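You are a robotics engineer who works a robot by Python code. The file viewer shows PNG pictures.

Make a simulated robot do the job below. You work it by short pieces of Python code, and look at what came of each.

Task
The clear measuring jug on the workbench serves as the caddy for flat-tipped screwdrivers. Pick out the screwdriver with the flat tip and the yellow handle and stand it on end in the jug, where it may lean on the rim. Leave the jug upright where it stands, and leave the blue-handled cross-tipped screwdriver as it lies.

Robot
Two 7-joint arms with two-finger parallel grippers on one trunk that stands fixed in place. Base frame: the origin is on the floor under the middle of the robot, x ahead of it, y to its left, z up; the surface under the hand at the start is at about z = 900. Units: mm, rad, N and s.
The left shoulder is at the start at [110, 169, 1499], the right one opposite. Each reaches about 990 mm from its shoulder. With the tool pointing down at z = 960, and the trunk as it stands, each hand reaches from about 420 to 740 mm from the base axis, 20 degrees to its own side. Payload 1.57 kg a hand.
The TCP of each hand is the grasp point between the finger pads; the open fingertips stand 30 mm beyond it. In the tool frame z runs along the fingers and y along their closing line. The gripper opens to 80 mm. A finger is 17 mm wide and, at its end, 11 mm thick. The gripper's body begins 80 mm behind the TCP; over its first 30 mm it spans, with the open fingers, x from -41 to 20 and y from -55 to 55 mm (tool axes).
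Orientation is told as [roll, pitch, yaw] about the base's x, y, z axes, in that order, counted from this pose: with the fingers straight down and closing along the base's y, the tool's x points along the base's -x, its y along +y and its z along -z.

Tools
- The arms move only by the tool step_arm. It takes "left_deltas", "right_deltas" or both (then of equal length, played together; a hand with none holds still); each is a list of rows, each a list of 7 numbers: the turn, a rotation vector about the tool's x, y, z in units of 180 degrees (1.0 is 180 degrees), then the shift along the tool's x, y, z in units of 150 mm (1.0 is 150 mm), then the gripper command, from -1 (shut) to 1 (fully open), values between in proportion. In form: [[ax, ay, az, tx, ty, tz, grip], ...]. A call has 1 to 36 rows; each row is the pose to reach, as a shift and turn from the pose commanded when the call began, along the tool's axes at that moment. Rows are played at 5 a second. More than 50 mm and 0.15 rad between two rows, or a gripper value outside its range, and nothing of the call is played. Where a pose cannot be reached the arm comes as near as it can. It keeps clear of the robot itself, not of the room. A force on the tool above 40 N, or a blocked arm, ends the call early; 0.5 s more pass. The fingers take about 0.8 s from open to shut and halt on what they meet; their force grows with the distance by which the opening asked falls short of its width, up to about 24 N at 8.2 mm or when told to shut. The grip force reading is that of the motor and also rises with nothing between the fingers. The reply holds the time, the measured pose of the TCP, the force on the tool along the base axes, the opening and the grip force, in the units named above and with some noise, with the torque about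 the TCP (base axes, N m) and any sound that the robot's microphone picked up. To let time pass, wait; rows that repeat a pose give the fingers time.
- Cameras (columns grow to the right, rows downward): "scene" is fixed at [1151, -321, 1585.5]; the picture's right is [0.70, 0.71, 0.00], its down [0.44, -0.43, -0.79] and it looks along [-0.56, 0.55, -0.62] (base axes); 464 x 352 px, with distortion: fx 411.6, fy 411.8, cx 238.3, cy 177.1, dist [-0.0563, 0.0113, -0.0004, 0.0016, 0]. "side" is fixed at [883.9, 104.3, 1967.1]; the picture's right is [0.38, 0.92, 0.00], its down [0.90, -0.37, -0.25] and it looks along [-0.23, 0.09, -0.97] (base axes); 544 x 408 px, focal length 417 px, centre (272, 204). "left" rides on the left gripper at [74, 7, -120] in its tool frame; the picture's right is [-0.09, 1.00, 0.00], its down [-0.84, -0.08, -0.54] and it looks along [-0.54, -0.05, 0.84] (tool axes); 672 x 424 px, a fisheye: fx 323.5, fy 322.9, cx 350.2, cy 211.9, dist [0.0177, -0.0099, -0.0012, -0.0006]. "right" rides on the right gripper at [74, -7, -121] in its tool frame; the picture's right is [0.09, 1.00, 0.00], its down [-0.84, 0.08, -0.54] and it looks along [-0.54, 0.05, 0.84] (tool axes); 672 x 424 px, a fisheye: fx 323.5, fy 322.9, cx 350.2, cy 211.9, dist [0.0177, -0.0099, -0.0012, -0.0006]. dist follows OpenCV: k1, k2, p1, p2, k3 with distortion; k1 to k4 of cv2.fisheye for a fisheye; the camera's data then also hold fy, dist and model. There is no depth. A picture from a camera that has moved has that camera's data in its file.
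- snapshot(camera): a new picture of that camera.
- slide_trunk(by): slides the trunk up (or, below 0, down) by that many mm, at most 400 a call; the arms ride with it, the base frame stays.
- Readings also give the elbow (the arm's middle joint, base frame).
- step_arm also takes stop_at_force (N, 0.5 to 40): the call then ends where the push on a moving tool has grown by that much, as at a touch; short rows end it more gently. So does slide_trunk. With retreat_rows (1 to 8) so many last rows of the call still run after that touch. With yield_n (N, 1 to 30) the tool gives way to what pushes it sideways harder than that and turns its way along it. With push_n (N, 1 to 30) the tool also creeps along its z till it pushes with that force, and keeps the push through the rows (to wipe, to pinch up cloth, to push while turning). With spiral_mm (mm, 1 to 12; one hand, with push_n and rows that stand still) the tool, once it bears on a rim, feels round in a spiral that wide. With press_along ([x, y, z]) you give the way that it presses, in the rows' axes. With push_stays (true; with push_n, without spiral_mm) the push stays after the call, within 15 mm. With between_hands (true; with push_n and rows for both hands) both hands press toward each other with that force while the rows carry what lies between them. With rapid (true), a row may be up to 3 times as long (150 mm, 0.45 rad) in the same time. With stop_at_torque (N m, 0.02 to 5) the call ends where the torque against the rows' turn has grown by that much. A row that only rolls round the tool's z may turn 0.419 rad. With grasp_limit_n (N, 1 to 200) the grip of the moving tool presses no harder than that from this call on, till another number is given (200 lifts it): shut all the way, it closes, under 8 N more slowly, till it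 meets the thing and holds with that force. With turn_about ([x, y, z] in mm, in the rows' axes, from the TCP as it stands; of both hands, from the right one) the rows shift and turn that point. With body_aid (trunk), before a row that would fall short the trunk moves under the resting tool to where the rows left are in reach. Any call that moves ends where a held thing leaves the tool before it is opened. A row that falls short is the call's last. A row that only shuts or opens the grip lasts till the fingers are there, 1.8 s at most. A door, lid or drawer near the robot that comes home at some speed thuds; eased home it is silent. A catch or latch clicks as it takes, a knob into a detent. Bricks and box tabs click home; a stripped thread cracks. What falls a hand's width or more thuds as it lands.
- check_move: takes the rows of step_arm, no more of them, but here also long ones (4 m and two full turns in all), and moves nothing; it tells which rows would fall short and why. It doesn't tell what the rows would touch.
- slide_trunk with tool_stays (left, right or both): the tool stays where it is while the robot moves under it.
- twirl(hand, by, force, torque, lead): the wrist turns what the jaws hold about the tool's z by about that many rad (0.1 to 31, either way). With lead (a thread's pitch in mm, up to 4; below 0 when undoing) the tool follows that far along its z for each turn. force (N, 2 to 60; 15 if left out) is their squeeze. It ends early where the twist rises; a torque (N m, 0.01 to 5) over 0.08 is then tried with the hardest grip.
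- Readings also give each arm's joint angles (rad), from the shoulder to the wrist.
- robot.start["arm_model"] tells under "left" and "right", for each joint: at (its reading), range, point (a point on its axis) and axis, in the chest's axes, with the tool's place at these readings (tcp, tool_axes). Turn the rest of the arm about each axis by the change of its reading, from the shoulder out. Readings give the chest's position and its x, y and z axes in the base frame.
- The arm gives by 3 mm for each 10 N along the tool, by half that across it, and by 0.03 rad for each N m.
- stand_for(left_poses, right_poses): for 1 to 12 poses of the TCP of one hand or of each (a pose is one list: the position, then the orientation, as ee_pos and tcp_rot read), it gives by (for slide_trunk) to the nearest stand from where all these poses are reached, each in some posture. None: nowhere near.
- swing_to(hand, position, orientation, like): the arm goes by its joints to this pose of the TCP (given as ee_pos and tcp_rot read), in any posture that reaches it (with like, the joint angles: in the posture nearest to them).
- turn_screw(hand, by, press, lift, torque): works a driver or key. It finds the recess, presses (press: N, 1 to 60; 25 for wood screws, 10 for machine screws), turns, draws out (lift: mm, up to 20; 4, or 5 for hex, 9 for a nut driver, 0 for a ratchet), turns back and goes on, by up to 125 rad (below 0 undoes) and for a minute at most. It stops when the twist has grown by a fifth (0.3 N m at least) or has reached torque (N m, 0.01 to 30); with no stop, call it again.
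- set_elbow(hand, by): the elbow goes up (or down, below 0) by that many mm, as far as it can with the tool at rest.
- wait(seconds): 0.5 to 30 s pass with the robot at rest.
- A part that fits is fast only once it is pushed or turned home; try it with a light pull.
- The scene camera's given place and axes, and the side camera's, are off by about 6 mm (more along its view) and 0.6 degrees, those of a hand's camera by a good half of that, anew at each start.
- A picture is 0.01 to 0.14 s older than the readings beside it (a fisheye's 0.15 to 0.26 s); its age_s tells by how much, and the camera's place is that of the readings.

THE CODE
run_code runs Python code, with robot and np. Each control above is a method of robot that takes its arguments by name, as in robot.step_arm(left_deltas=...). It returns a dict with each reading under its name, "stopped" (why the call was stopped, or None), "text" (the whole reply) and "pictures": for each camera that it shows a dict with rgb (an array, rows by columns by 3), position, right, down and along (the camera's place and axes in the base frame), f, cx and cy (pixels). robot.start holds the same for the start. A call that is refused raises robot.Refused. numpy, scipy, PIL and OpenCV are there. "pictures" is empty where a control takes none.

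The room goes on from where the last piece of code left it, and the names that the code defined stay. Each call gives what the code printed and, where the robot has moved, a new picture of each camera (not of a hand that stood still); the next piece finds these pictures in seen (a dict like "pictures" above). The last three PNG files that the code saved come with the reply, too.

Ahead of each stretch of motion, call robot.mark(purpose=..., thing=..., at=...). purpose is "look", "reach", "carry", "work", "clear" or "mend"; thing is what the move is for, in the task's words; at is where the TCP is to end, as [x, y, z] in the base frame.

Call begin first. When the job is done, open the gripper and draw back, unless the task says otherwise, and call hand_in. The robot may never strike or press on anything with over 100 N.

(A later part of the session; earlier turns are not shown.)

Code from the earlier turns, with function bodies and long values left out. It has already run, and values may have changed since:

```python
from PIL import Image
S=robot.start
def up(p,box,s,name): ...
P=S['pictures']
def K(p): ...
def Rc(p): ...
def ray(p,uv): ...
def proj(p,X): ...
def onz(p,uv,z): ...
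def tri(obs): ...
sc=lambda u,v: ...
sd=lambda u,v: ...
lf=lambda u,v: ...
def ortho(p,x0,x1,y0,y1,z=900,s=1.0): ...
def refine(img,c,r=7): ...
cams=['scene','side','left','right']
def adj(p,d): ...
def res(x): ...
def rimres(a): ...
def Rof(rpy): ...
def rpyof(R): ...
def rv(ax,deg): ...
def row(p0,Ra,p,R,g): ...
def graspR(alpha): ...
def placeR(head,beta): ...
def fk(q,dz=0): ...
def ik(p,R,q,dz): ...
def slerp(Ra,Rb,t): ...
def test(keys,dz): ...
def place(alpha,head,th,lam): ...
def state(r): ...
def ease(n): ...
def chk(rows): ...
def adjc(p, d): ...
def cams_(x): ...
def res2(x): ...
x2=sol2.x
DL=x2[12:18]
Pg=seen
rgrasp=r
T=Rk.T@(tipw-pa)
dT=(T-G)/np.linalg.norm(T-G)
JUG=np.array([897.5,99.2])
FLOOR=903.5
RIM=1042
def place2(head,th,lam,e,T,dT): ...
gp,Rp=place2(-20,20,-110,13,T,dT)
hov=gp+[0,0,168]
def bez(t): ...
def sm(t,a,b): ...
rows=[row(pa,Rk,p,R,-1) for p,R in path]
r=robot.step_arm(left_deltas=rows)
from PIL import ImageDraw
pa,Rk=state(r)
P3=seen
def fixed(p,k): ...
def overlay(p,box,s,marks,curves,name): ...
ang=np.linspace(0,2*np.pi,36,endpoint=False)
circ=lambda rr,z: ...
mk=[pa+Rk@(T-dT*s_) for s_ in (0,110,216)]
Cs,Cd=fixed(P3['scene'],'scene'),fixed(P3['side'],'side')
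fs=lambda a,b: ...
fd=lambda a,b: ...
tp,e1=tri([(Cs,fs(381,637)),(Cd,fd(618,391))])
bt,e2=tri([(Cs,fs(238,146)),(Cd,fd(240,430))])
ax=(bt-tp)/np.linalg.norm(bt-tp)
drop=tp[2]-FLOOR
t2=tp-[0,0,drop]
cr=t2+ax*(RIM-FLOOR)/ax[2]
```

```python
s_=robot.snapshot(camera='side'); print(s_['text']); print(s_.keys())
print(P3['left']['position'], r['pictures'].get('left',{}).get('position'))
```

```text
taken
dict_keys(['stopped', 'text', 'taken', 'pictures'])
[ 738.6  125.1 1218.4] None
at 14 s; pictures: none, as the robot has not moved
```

```python
offs=[];Rs=[]
for rr,pp in ((S,P['left']),(rgrasp,Pg['left'])):
    a,B_=state(rr); offs.append(B_.T@(pp['position']-a)); Rs.append(B_.T@Rc(pp))
print(offs)
Rn=Rc(P3['left'])@Rs[1].T; pn=P3['left']['position']-Rn@np.mean(offs,0)
print(pn,rpyof(Rn).round(3).tolist(),'tip',pn+Rn@T,'cmd',hov,rpyof(Rp).round(3).tolist())
```

```text
[array([  73.3,    7.8, -118.3]), array([  74.4,    6.9, -117.5])]
[ 859.6   62.1 1246.6] [0.85, -1.102, -1.141] tip [ 897.8  115.3 1071.8] cmd [ 862.9   58.  1246.1] [0.86, -1.102, -1.152]
at 14 s; pictures: none, as the robot has not moved
```

```python
pa,Rk=pn,Rn
l=np.array([np.cos(np.radians(-110)),np.sin(np.radians(-110)),0])
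dv=np.array([0,0,-157.])+l*1.0
robot.mark(purpose='carry',thing='yellow-handled flat-tipped screwdriver',at=(pa+dv+[0,0,-9]).tolist())
rows=[row(pa,Rk,pa+dv*t,Rk,-1) for t in [.05,.16,.32,.5,.67,.81,.91,.97,1.]]
print(chk(rows)); c=robot.check_move(left_deltas=rows); print(c['text'])
if 'every row' in c['text']:
    r=robot.step_arm(left_deltas=rows); print(r['text'])
```

```text
(np.float64(28.3), np.float64(0.0))
every row is in reach
time: 16.0
left_ee_pos: [864.2, 58.4, 1088.6]
left_tcp_rot: [0.846, -1.102, -1.139]
left_contact_force: [0.6, 0.4, -1.0]
left_torque: [-0.01, 0.02, 0.02]
left_gripper_width: 32.4
left_finger_force: 24.3
left_joint angles: [0.534, 0.284, -0.492, 0.223, -0.363, -0.23, -0.623]
left_elbow: [441.9, 130.1, 1111.0]
right_ee_pos: [708.2, -92.4, 1134.8]
right_tcp_rot: [-0.001, 0.004, -0.003]
right_contact_force: [-0.3, 0.6, 0.0]
right_torque: [-0.01, 0.03, 0.01]
right_gripper_width: 79.9
right_finger_force: 0.0
right_joint angles: [0.145, 0.649, -0.176, 0.009, 0.136, -0.653, 0.237]
right_elbow: [514.9, -138.4, 1371.3]
left joints allow a turn about the tool's z of: [2.793, -3.491]
trunk travel left (down, up): [-709.0, 181.0]
chest position: [5.7, -0.9, 1308.7]
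chest axes: [[1.0, 0.0, -0.0037], [0.0, 1.0, -0.0001], [0.0037, 0.0001, 1.0]]
at 16 s; pictures: scene, left, side
```

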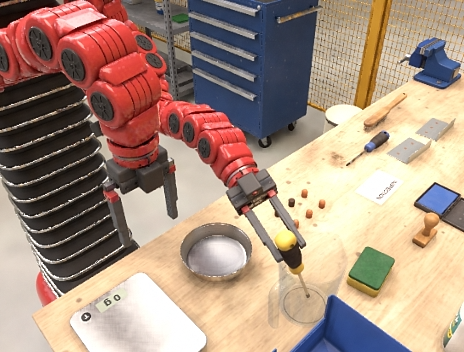

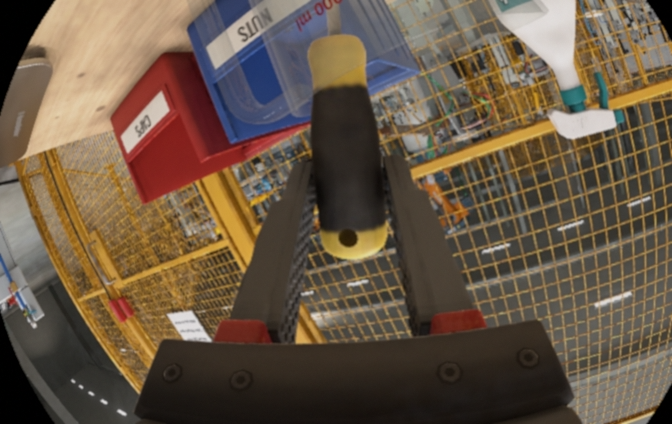

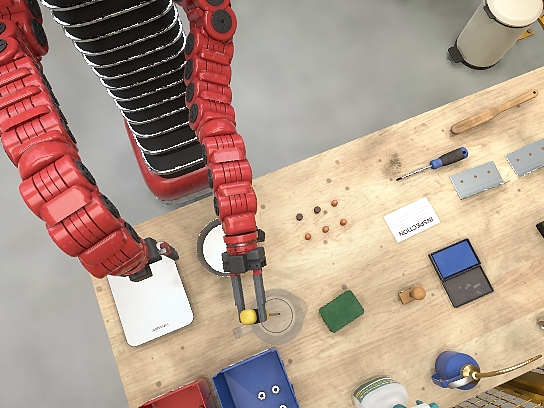

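```python
P4=seen; pa,Rk=state(r)
mk=[pa+Rk@(T-dT*s_) for s_ in (0,110,216)]; print(mk)
overlay(fixed(P4['scene'],'scene'),(255,205,365,335),8,mk,[circ(58.4,RIM),circ(41.5,900.5)],'a.png')
overlay(fixed(P4['side'],'side'),(220,275,325,360),10,mk,[circ(58.4,RIM)],'b.png')
overlay(adjc(P4['left'],DL),(190,0,450,220),4,mk,[circ(58.4,RIM)],'c.png')
```

```text
[array([902.2, 111.5, 913.7]), array([ 890. ,   76.3, 1017.2]), array([ 878.2,   42.5, 1116.9])]
at 16 s; pictures: a.png, b.png, c.png
```

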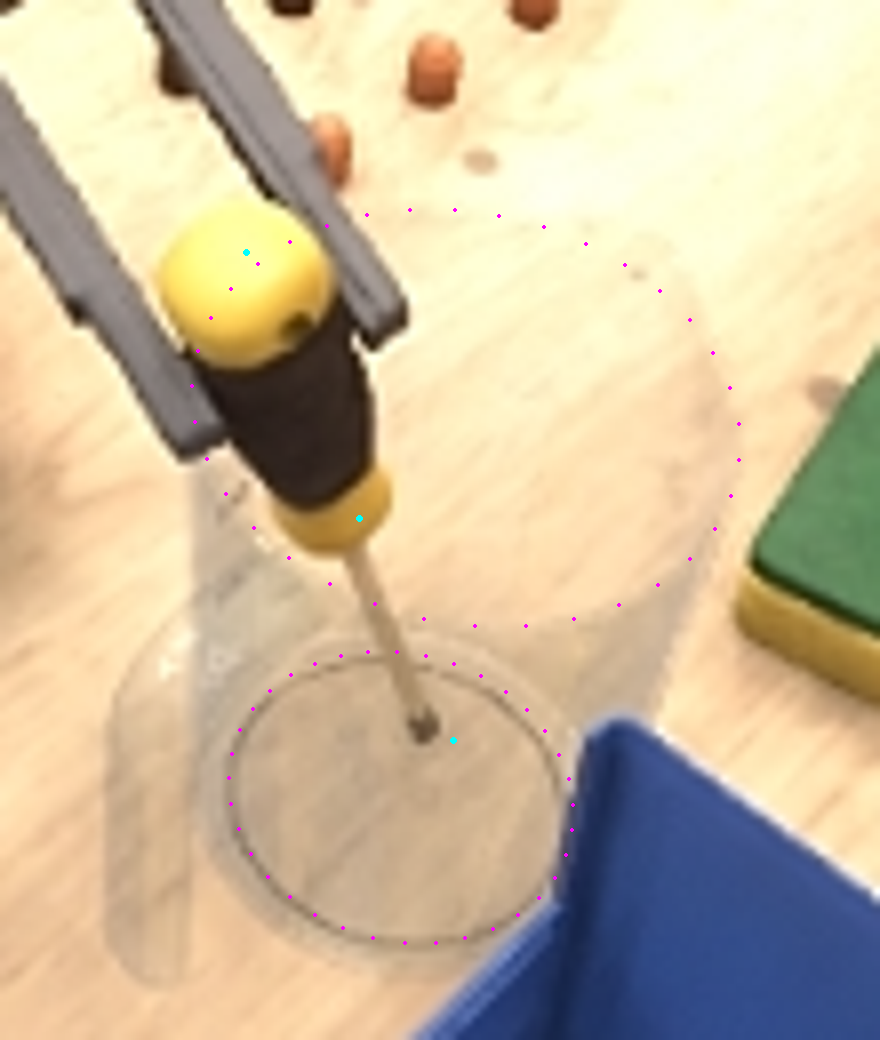

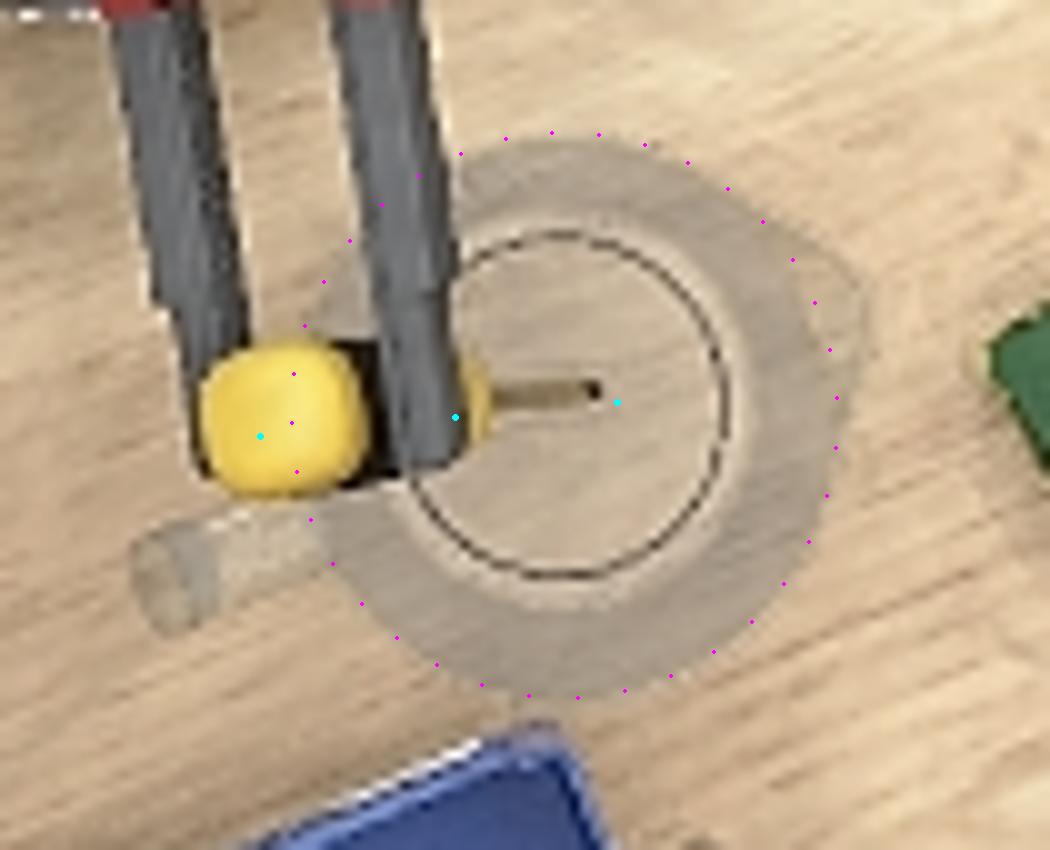

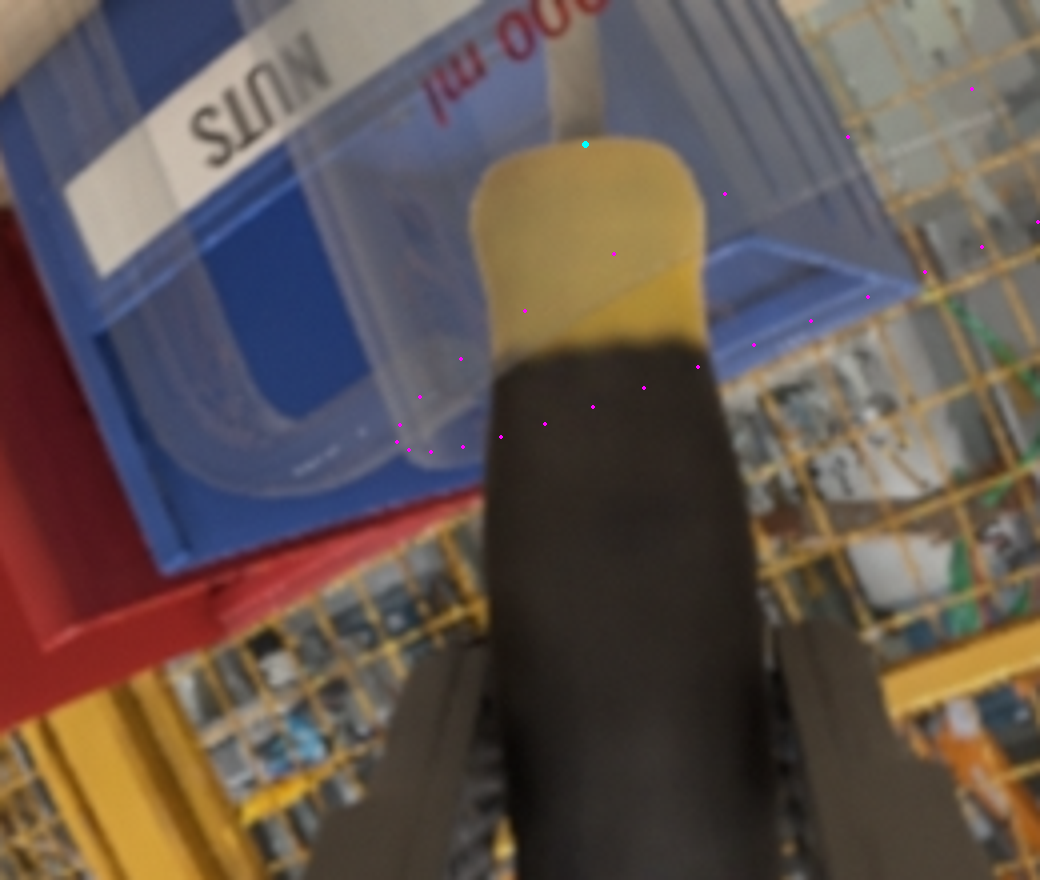

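```python
robot.mark(purpose='carry',thing='yellow-handled flat-tipped screwdriver',at=(pa+[0,0,-10]).tolist())
rows=[row(pa,Rk,pa-[0,0,d_],Rk,-1) for d_ in (2.5,5,6.5,7.7,8.9,10.1,11.3,12.5,13.7,14.9,16)]
r=robot.step_arm(left_deltas=rows,stop_at_force=2.5); print(r['text'])
pa,Rk=state(r); print('tip',pa+Rk@T)
```

```text
time: 18.2
left_ee_pos: [861.6, 60.0, 1079.9]
left_tcp_rot: [0.854, -1.101, -1.146]
left_contact_force: [-0.1, -0.5, 2.7]
left_torque: [0.0, -0.04, 0.01]
left_gripper_width: 32.4
left_finger_force: 24.2
left_joint angles: [0.539, 0.281, -0.49, 0.218, -0.356, -0.22, -0.634]
left_elbow: [437.5, 129.5, 1108.8]
right_ee_pos: [707.5, -92.8, 1135.6]
right_tcp_rot: [-0.001, 0.004, -0.003]
right_contact_force: [-1.0, 0.7, 0.0]
right_torque: [0.0, 0.01, 0.02]
right_gripper_width: 79.9
right_finger_force: 0.1
right_joint angles: [0.145, 0.649, -0.176, 0.009, 0.134, -0.653, 0.237]
right_elbow: [514.9, -138.4, 1371.3]
left joints allow a turn about the tool's z of: [2.793, -3.665]
trunk travel left (down, up): [-707.0, 183.0]
chest position: [4.0, -0.6, 1308.1]
chest axes: [[1.0, 0.0, -0.0033], [0.0, 1.0, 0.0], [0.0033, 0.0, 1.0]]
stopped in row 8 (left hand): the force on the tool changed by as much as was asked; the commanded pose now lies on the row's line, as far along as the tool got
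tip [900.1 113.5 905.2]
at 18 s; pictures: scene, left, side
```

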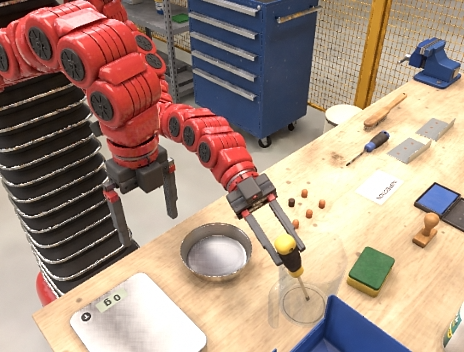

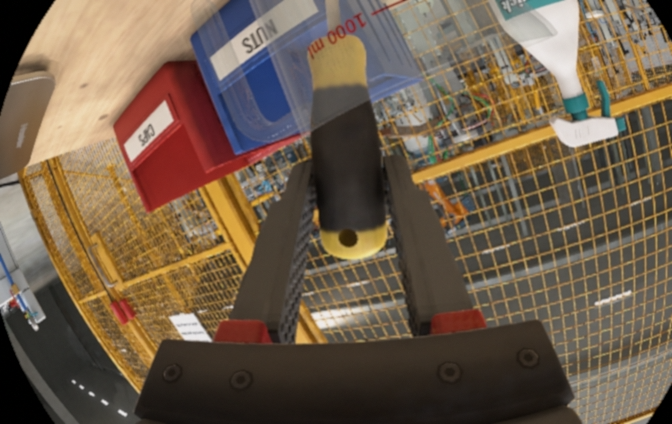

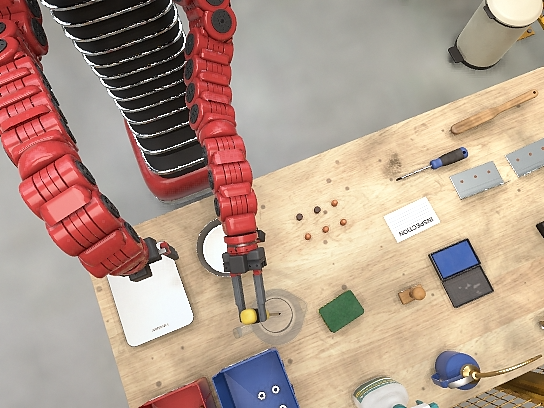

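```python
out=pa-Rk[:,2]*90+[0,0,70]
robot.mark(purpose='clear',thing='yellow-handled flat-tipped screwdriver',at=out.tolist())
r=robot.step_arm(left_deltas=[[0,0,0,0,0,0,g_] for g_ in (-.1,.05,.35)]); print(r['text'])
```

```text
time: 19.4
left_ee_pos: [861.5, 60.2, 1079.5]
left_tcp_rot: [0.849, -1.099, -1.139]
left_contact_force: [0.1, 0.6, 1.0]
left_mean force: [-0.17, -0.01, 1.08]
left_torque: [0.01, -0.02, 0.02]
left_gripper_width: 53.6
left_finger_force: 0.0
left_joint angles: [0.539, 0.279, -0.49, 0.218, -0.356, -0.222, -0.634]
left_elbow: [437.5, 129.5, 1108.8]
right_ee_pos: [707.6, -92.8, 1135.5]
right_tcp_rot: [-0.001, 0.004, -0.003]
right_contact_force: [-0.1, -0.5, 0.5]
right_mean force: [0.07, 0.13, 0.1]
right_torque: [0.0, -0.02, -0.03]
right_gripper_width: 79.9
right_finger_force: 0.2
right_joint angles: [0.145, 0.649, -0.176, 0.009, 0.136, -0.653, 0.237]
right_elbow: [514.9, -138.4, 1371.3]
left joints allow a turn about the tool's z of: [2.793, -3.665]
trunk travel left (down, up): [-707.0, 183.0]
chest position: [4.3, -0.6, 1308.1]
chest axes: [[1.0, 0.0, -0.0035], [0.0, 1.0, 0.0], [0.0035, 0.0, 1.0]]
at 19 s; pictures: scene, left, side
```

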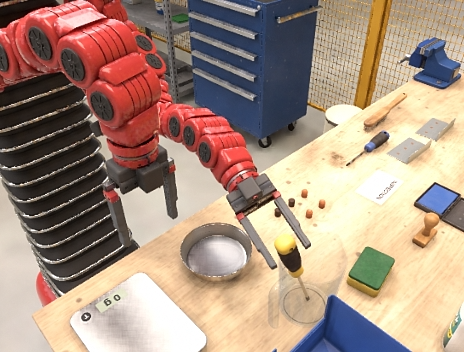

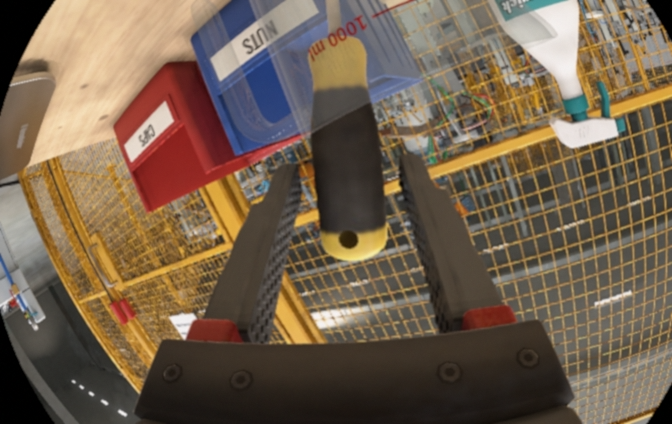

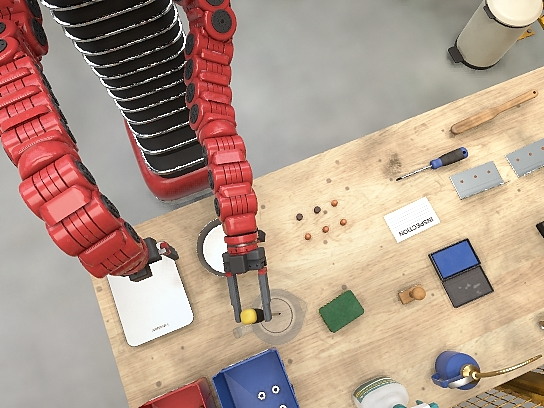

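```python
pa,Rk=state(r)
out=pa-Rk[:,2]*90-(Rk@dT)*65
robot.mark(purpose='clear',thing='yellow-handled flat-tipped screwdriver',at=out.tolist())
ts=[.06,.2,.4,.62,.82,.95,1.]; gs=[.35,.35,.5,.75,1,1,1]
rows=[row(pa,Rk,pa+(out-pa)*t,Rk,g_) for t,g_ in zip(ts,gs)]
print(out,chk(rows)); c=robot.check_move(left_deltas=rows); print(c['text'])
if 'every row' in c['text']:
    r=robot.step_arm(left_deltas=rows); print(r['text'])
```

```text
[ 770.8   59.  1167.6] (np.float64(27.8), np.float64(0.0))
every row is in reach
time: 21.5
left_ee_pos: [770.6, 58.4, 1168.0]
left_tcp_rot: [0.862, -1.106, -1.15]
left_contact_force: [-0.6, 1.3, 0.4]
left_torque: [0.0, -0.03, -0.01]
left_gripper_width: 79.5
left_finger_force: 0.2
left_joint angles: [0.176, 0.218, -0.501, 0.463, -0.48, -0.421, -0.892]
left_elbow: [388.7, 60.1, 1123.7]
right_ee_pos: [707.7, -93.0, 1135.3]
right_tcp_rot: [-0.001, 0.004, -0.003]
right_contact_force: [1.0, 0.0, 0.9]
right_torque: [0.03, -0.03, -0.02]
right_gripper_width: 79.9
right_finger_force: 0.0
right_joint angles: [0.133, 0.653, -0.168, 0.005, 0.131, -0.651, 0.232]
right_elbow: [514.1, -136.4, 1373.1]
left joints allow a turn about the tool's z of: [2.967, -3.84]
trunk travel left (down, up): [-707.0, 183.0]
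chest position: [4.1, -0.6, 1305.6]
chest axes: [[1.0, 0.0001, -0.0032], [-0.0001, 1.0, 0.0002], [0.0032, -0.0002, 1.0]]
at 21 s; pictures: scene, left, side
```

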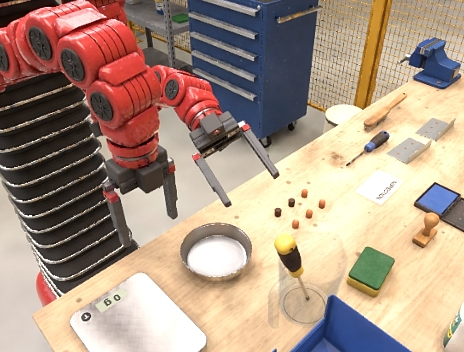

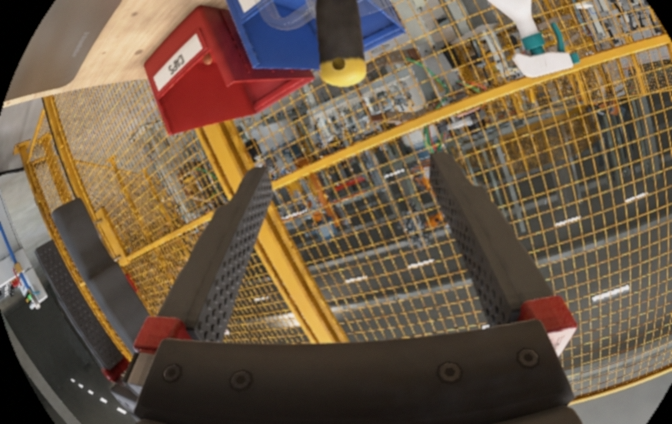

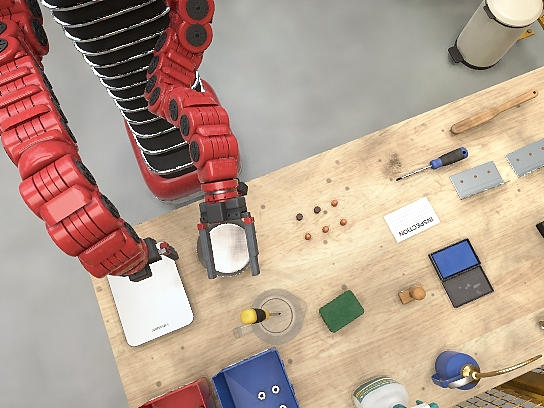

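```python
P5=seen
def pair(k,box,s,name):
    a=[Image.fromarray(p[k]['rgb']).crop(box) for p in (P,P5)]
    a=[np.array(i.resize((i.width*s,i.height*s),Image.BICUBIC)) for i in a]; Image.fromarray(np.hstack(a)).save(name)
pair('scene',(255,125,405,335),4,'a.png'); pair('side',(220,130,480,360),3,'b.png')
overlay(fixed(P5['side'],'side'),(220,275,325,360),8,[],[circ(58.4,RIM),circ(41.5,900.5)],'c.png')
```

```text
at 21 s; pictures: a.png, b.png, c.png
```

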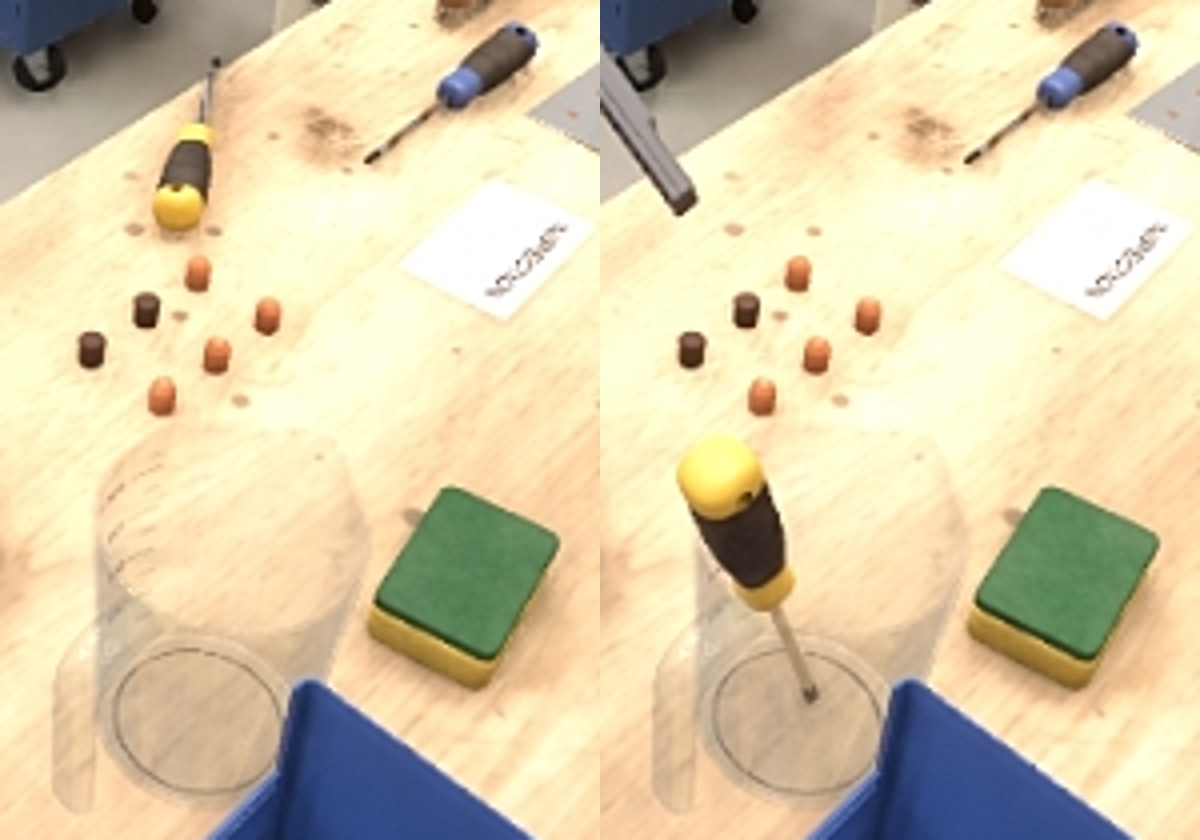

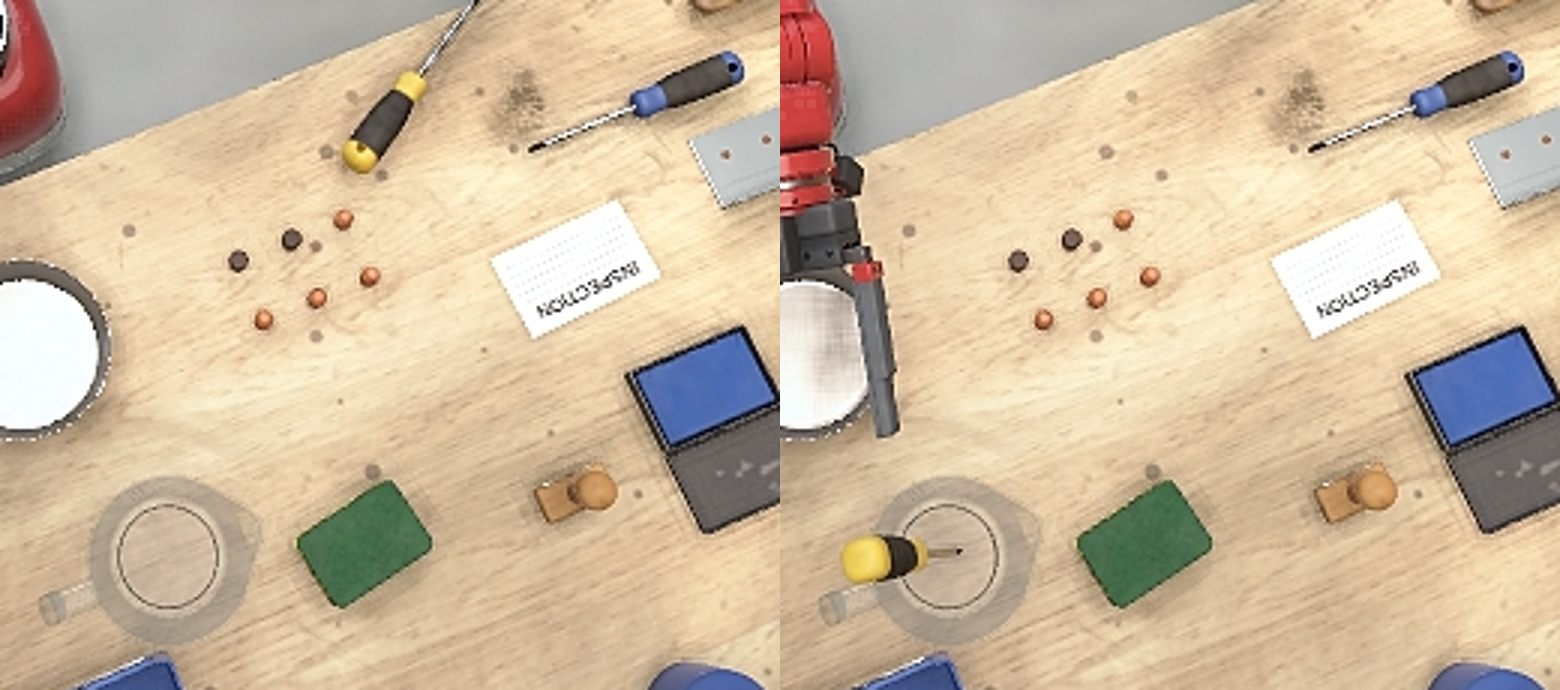

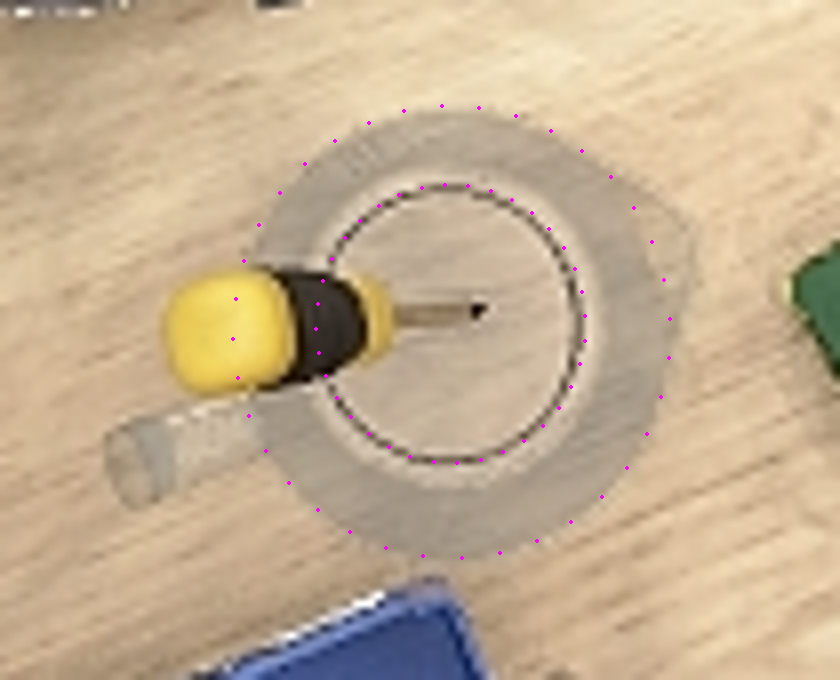

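Request:
hand_in()

```text
Handed in.
```

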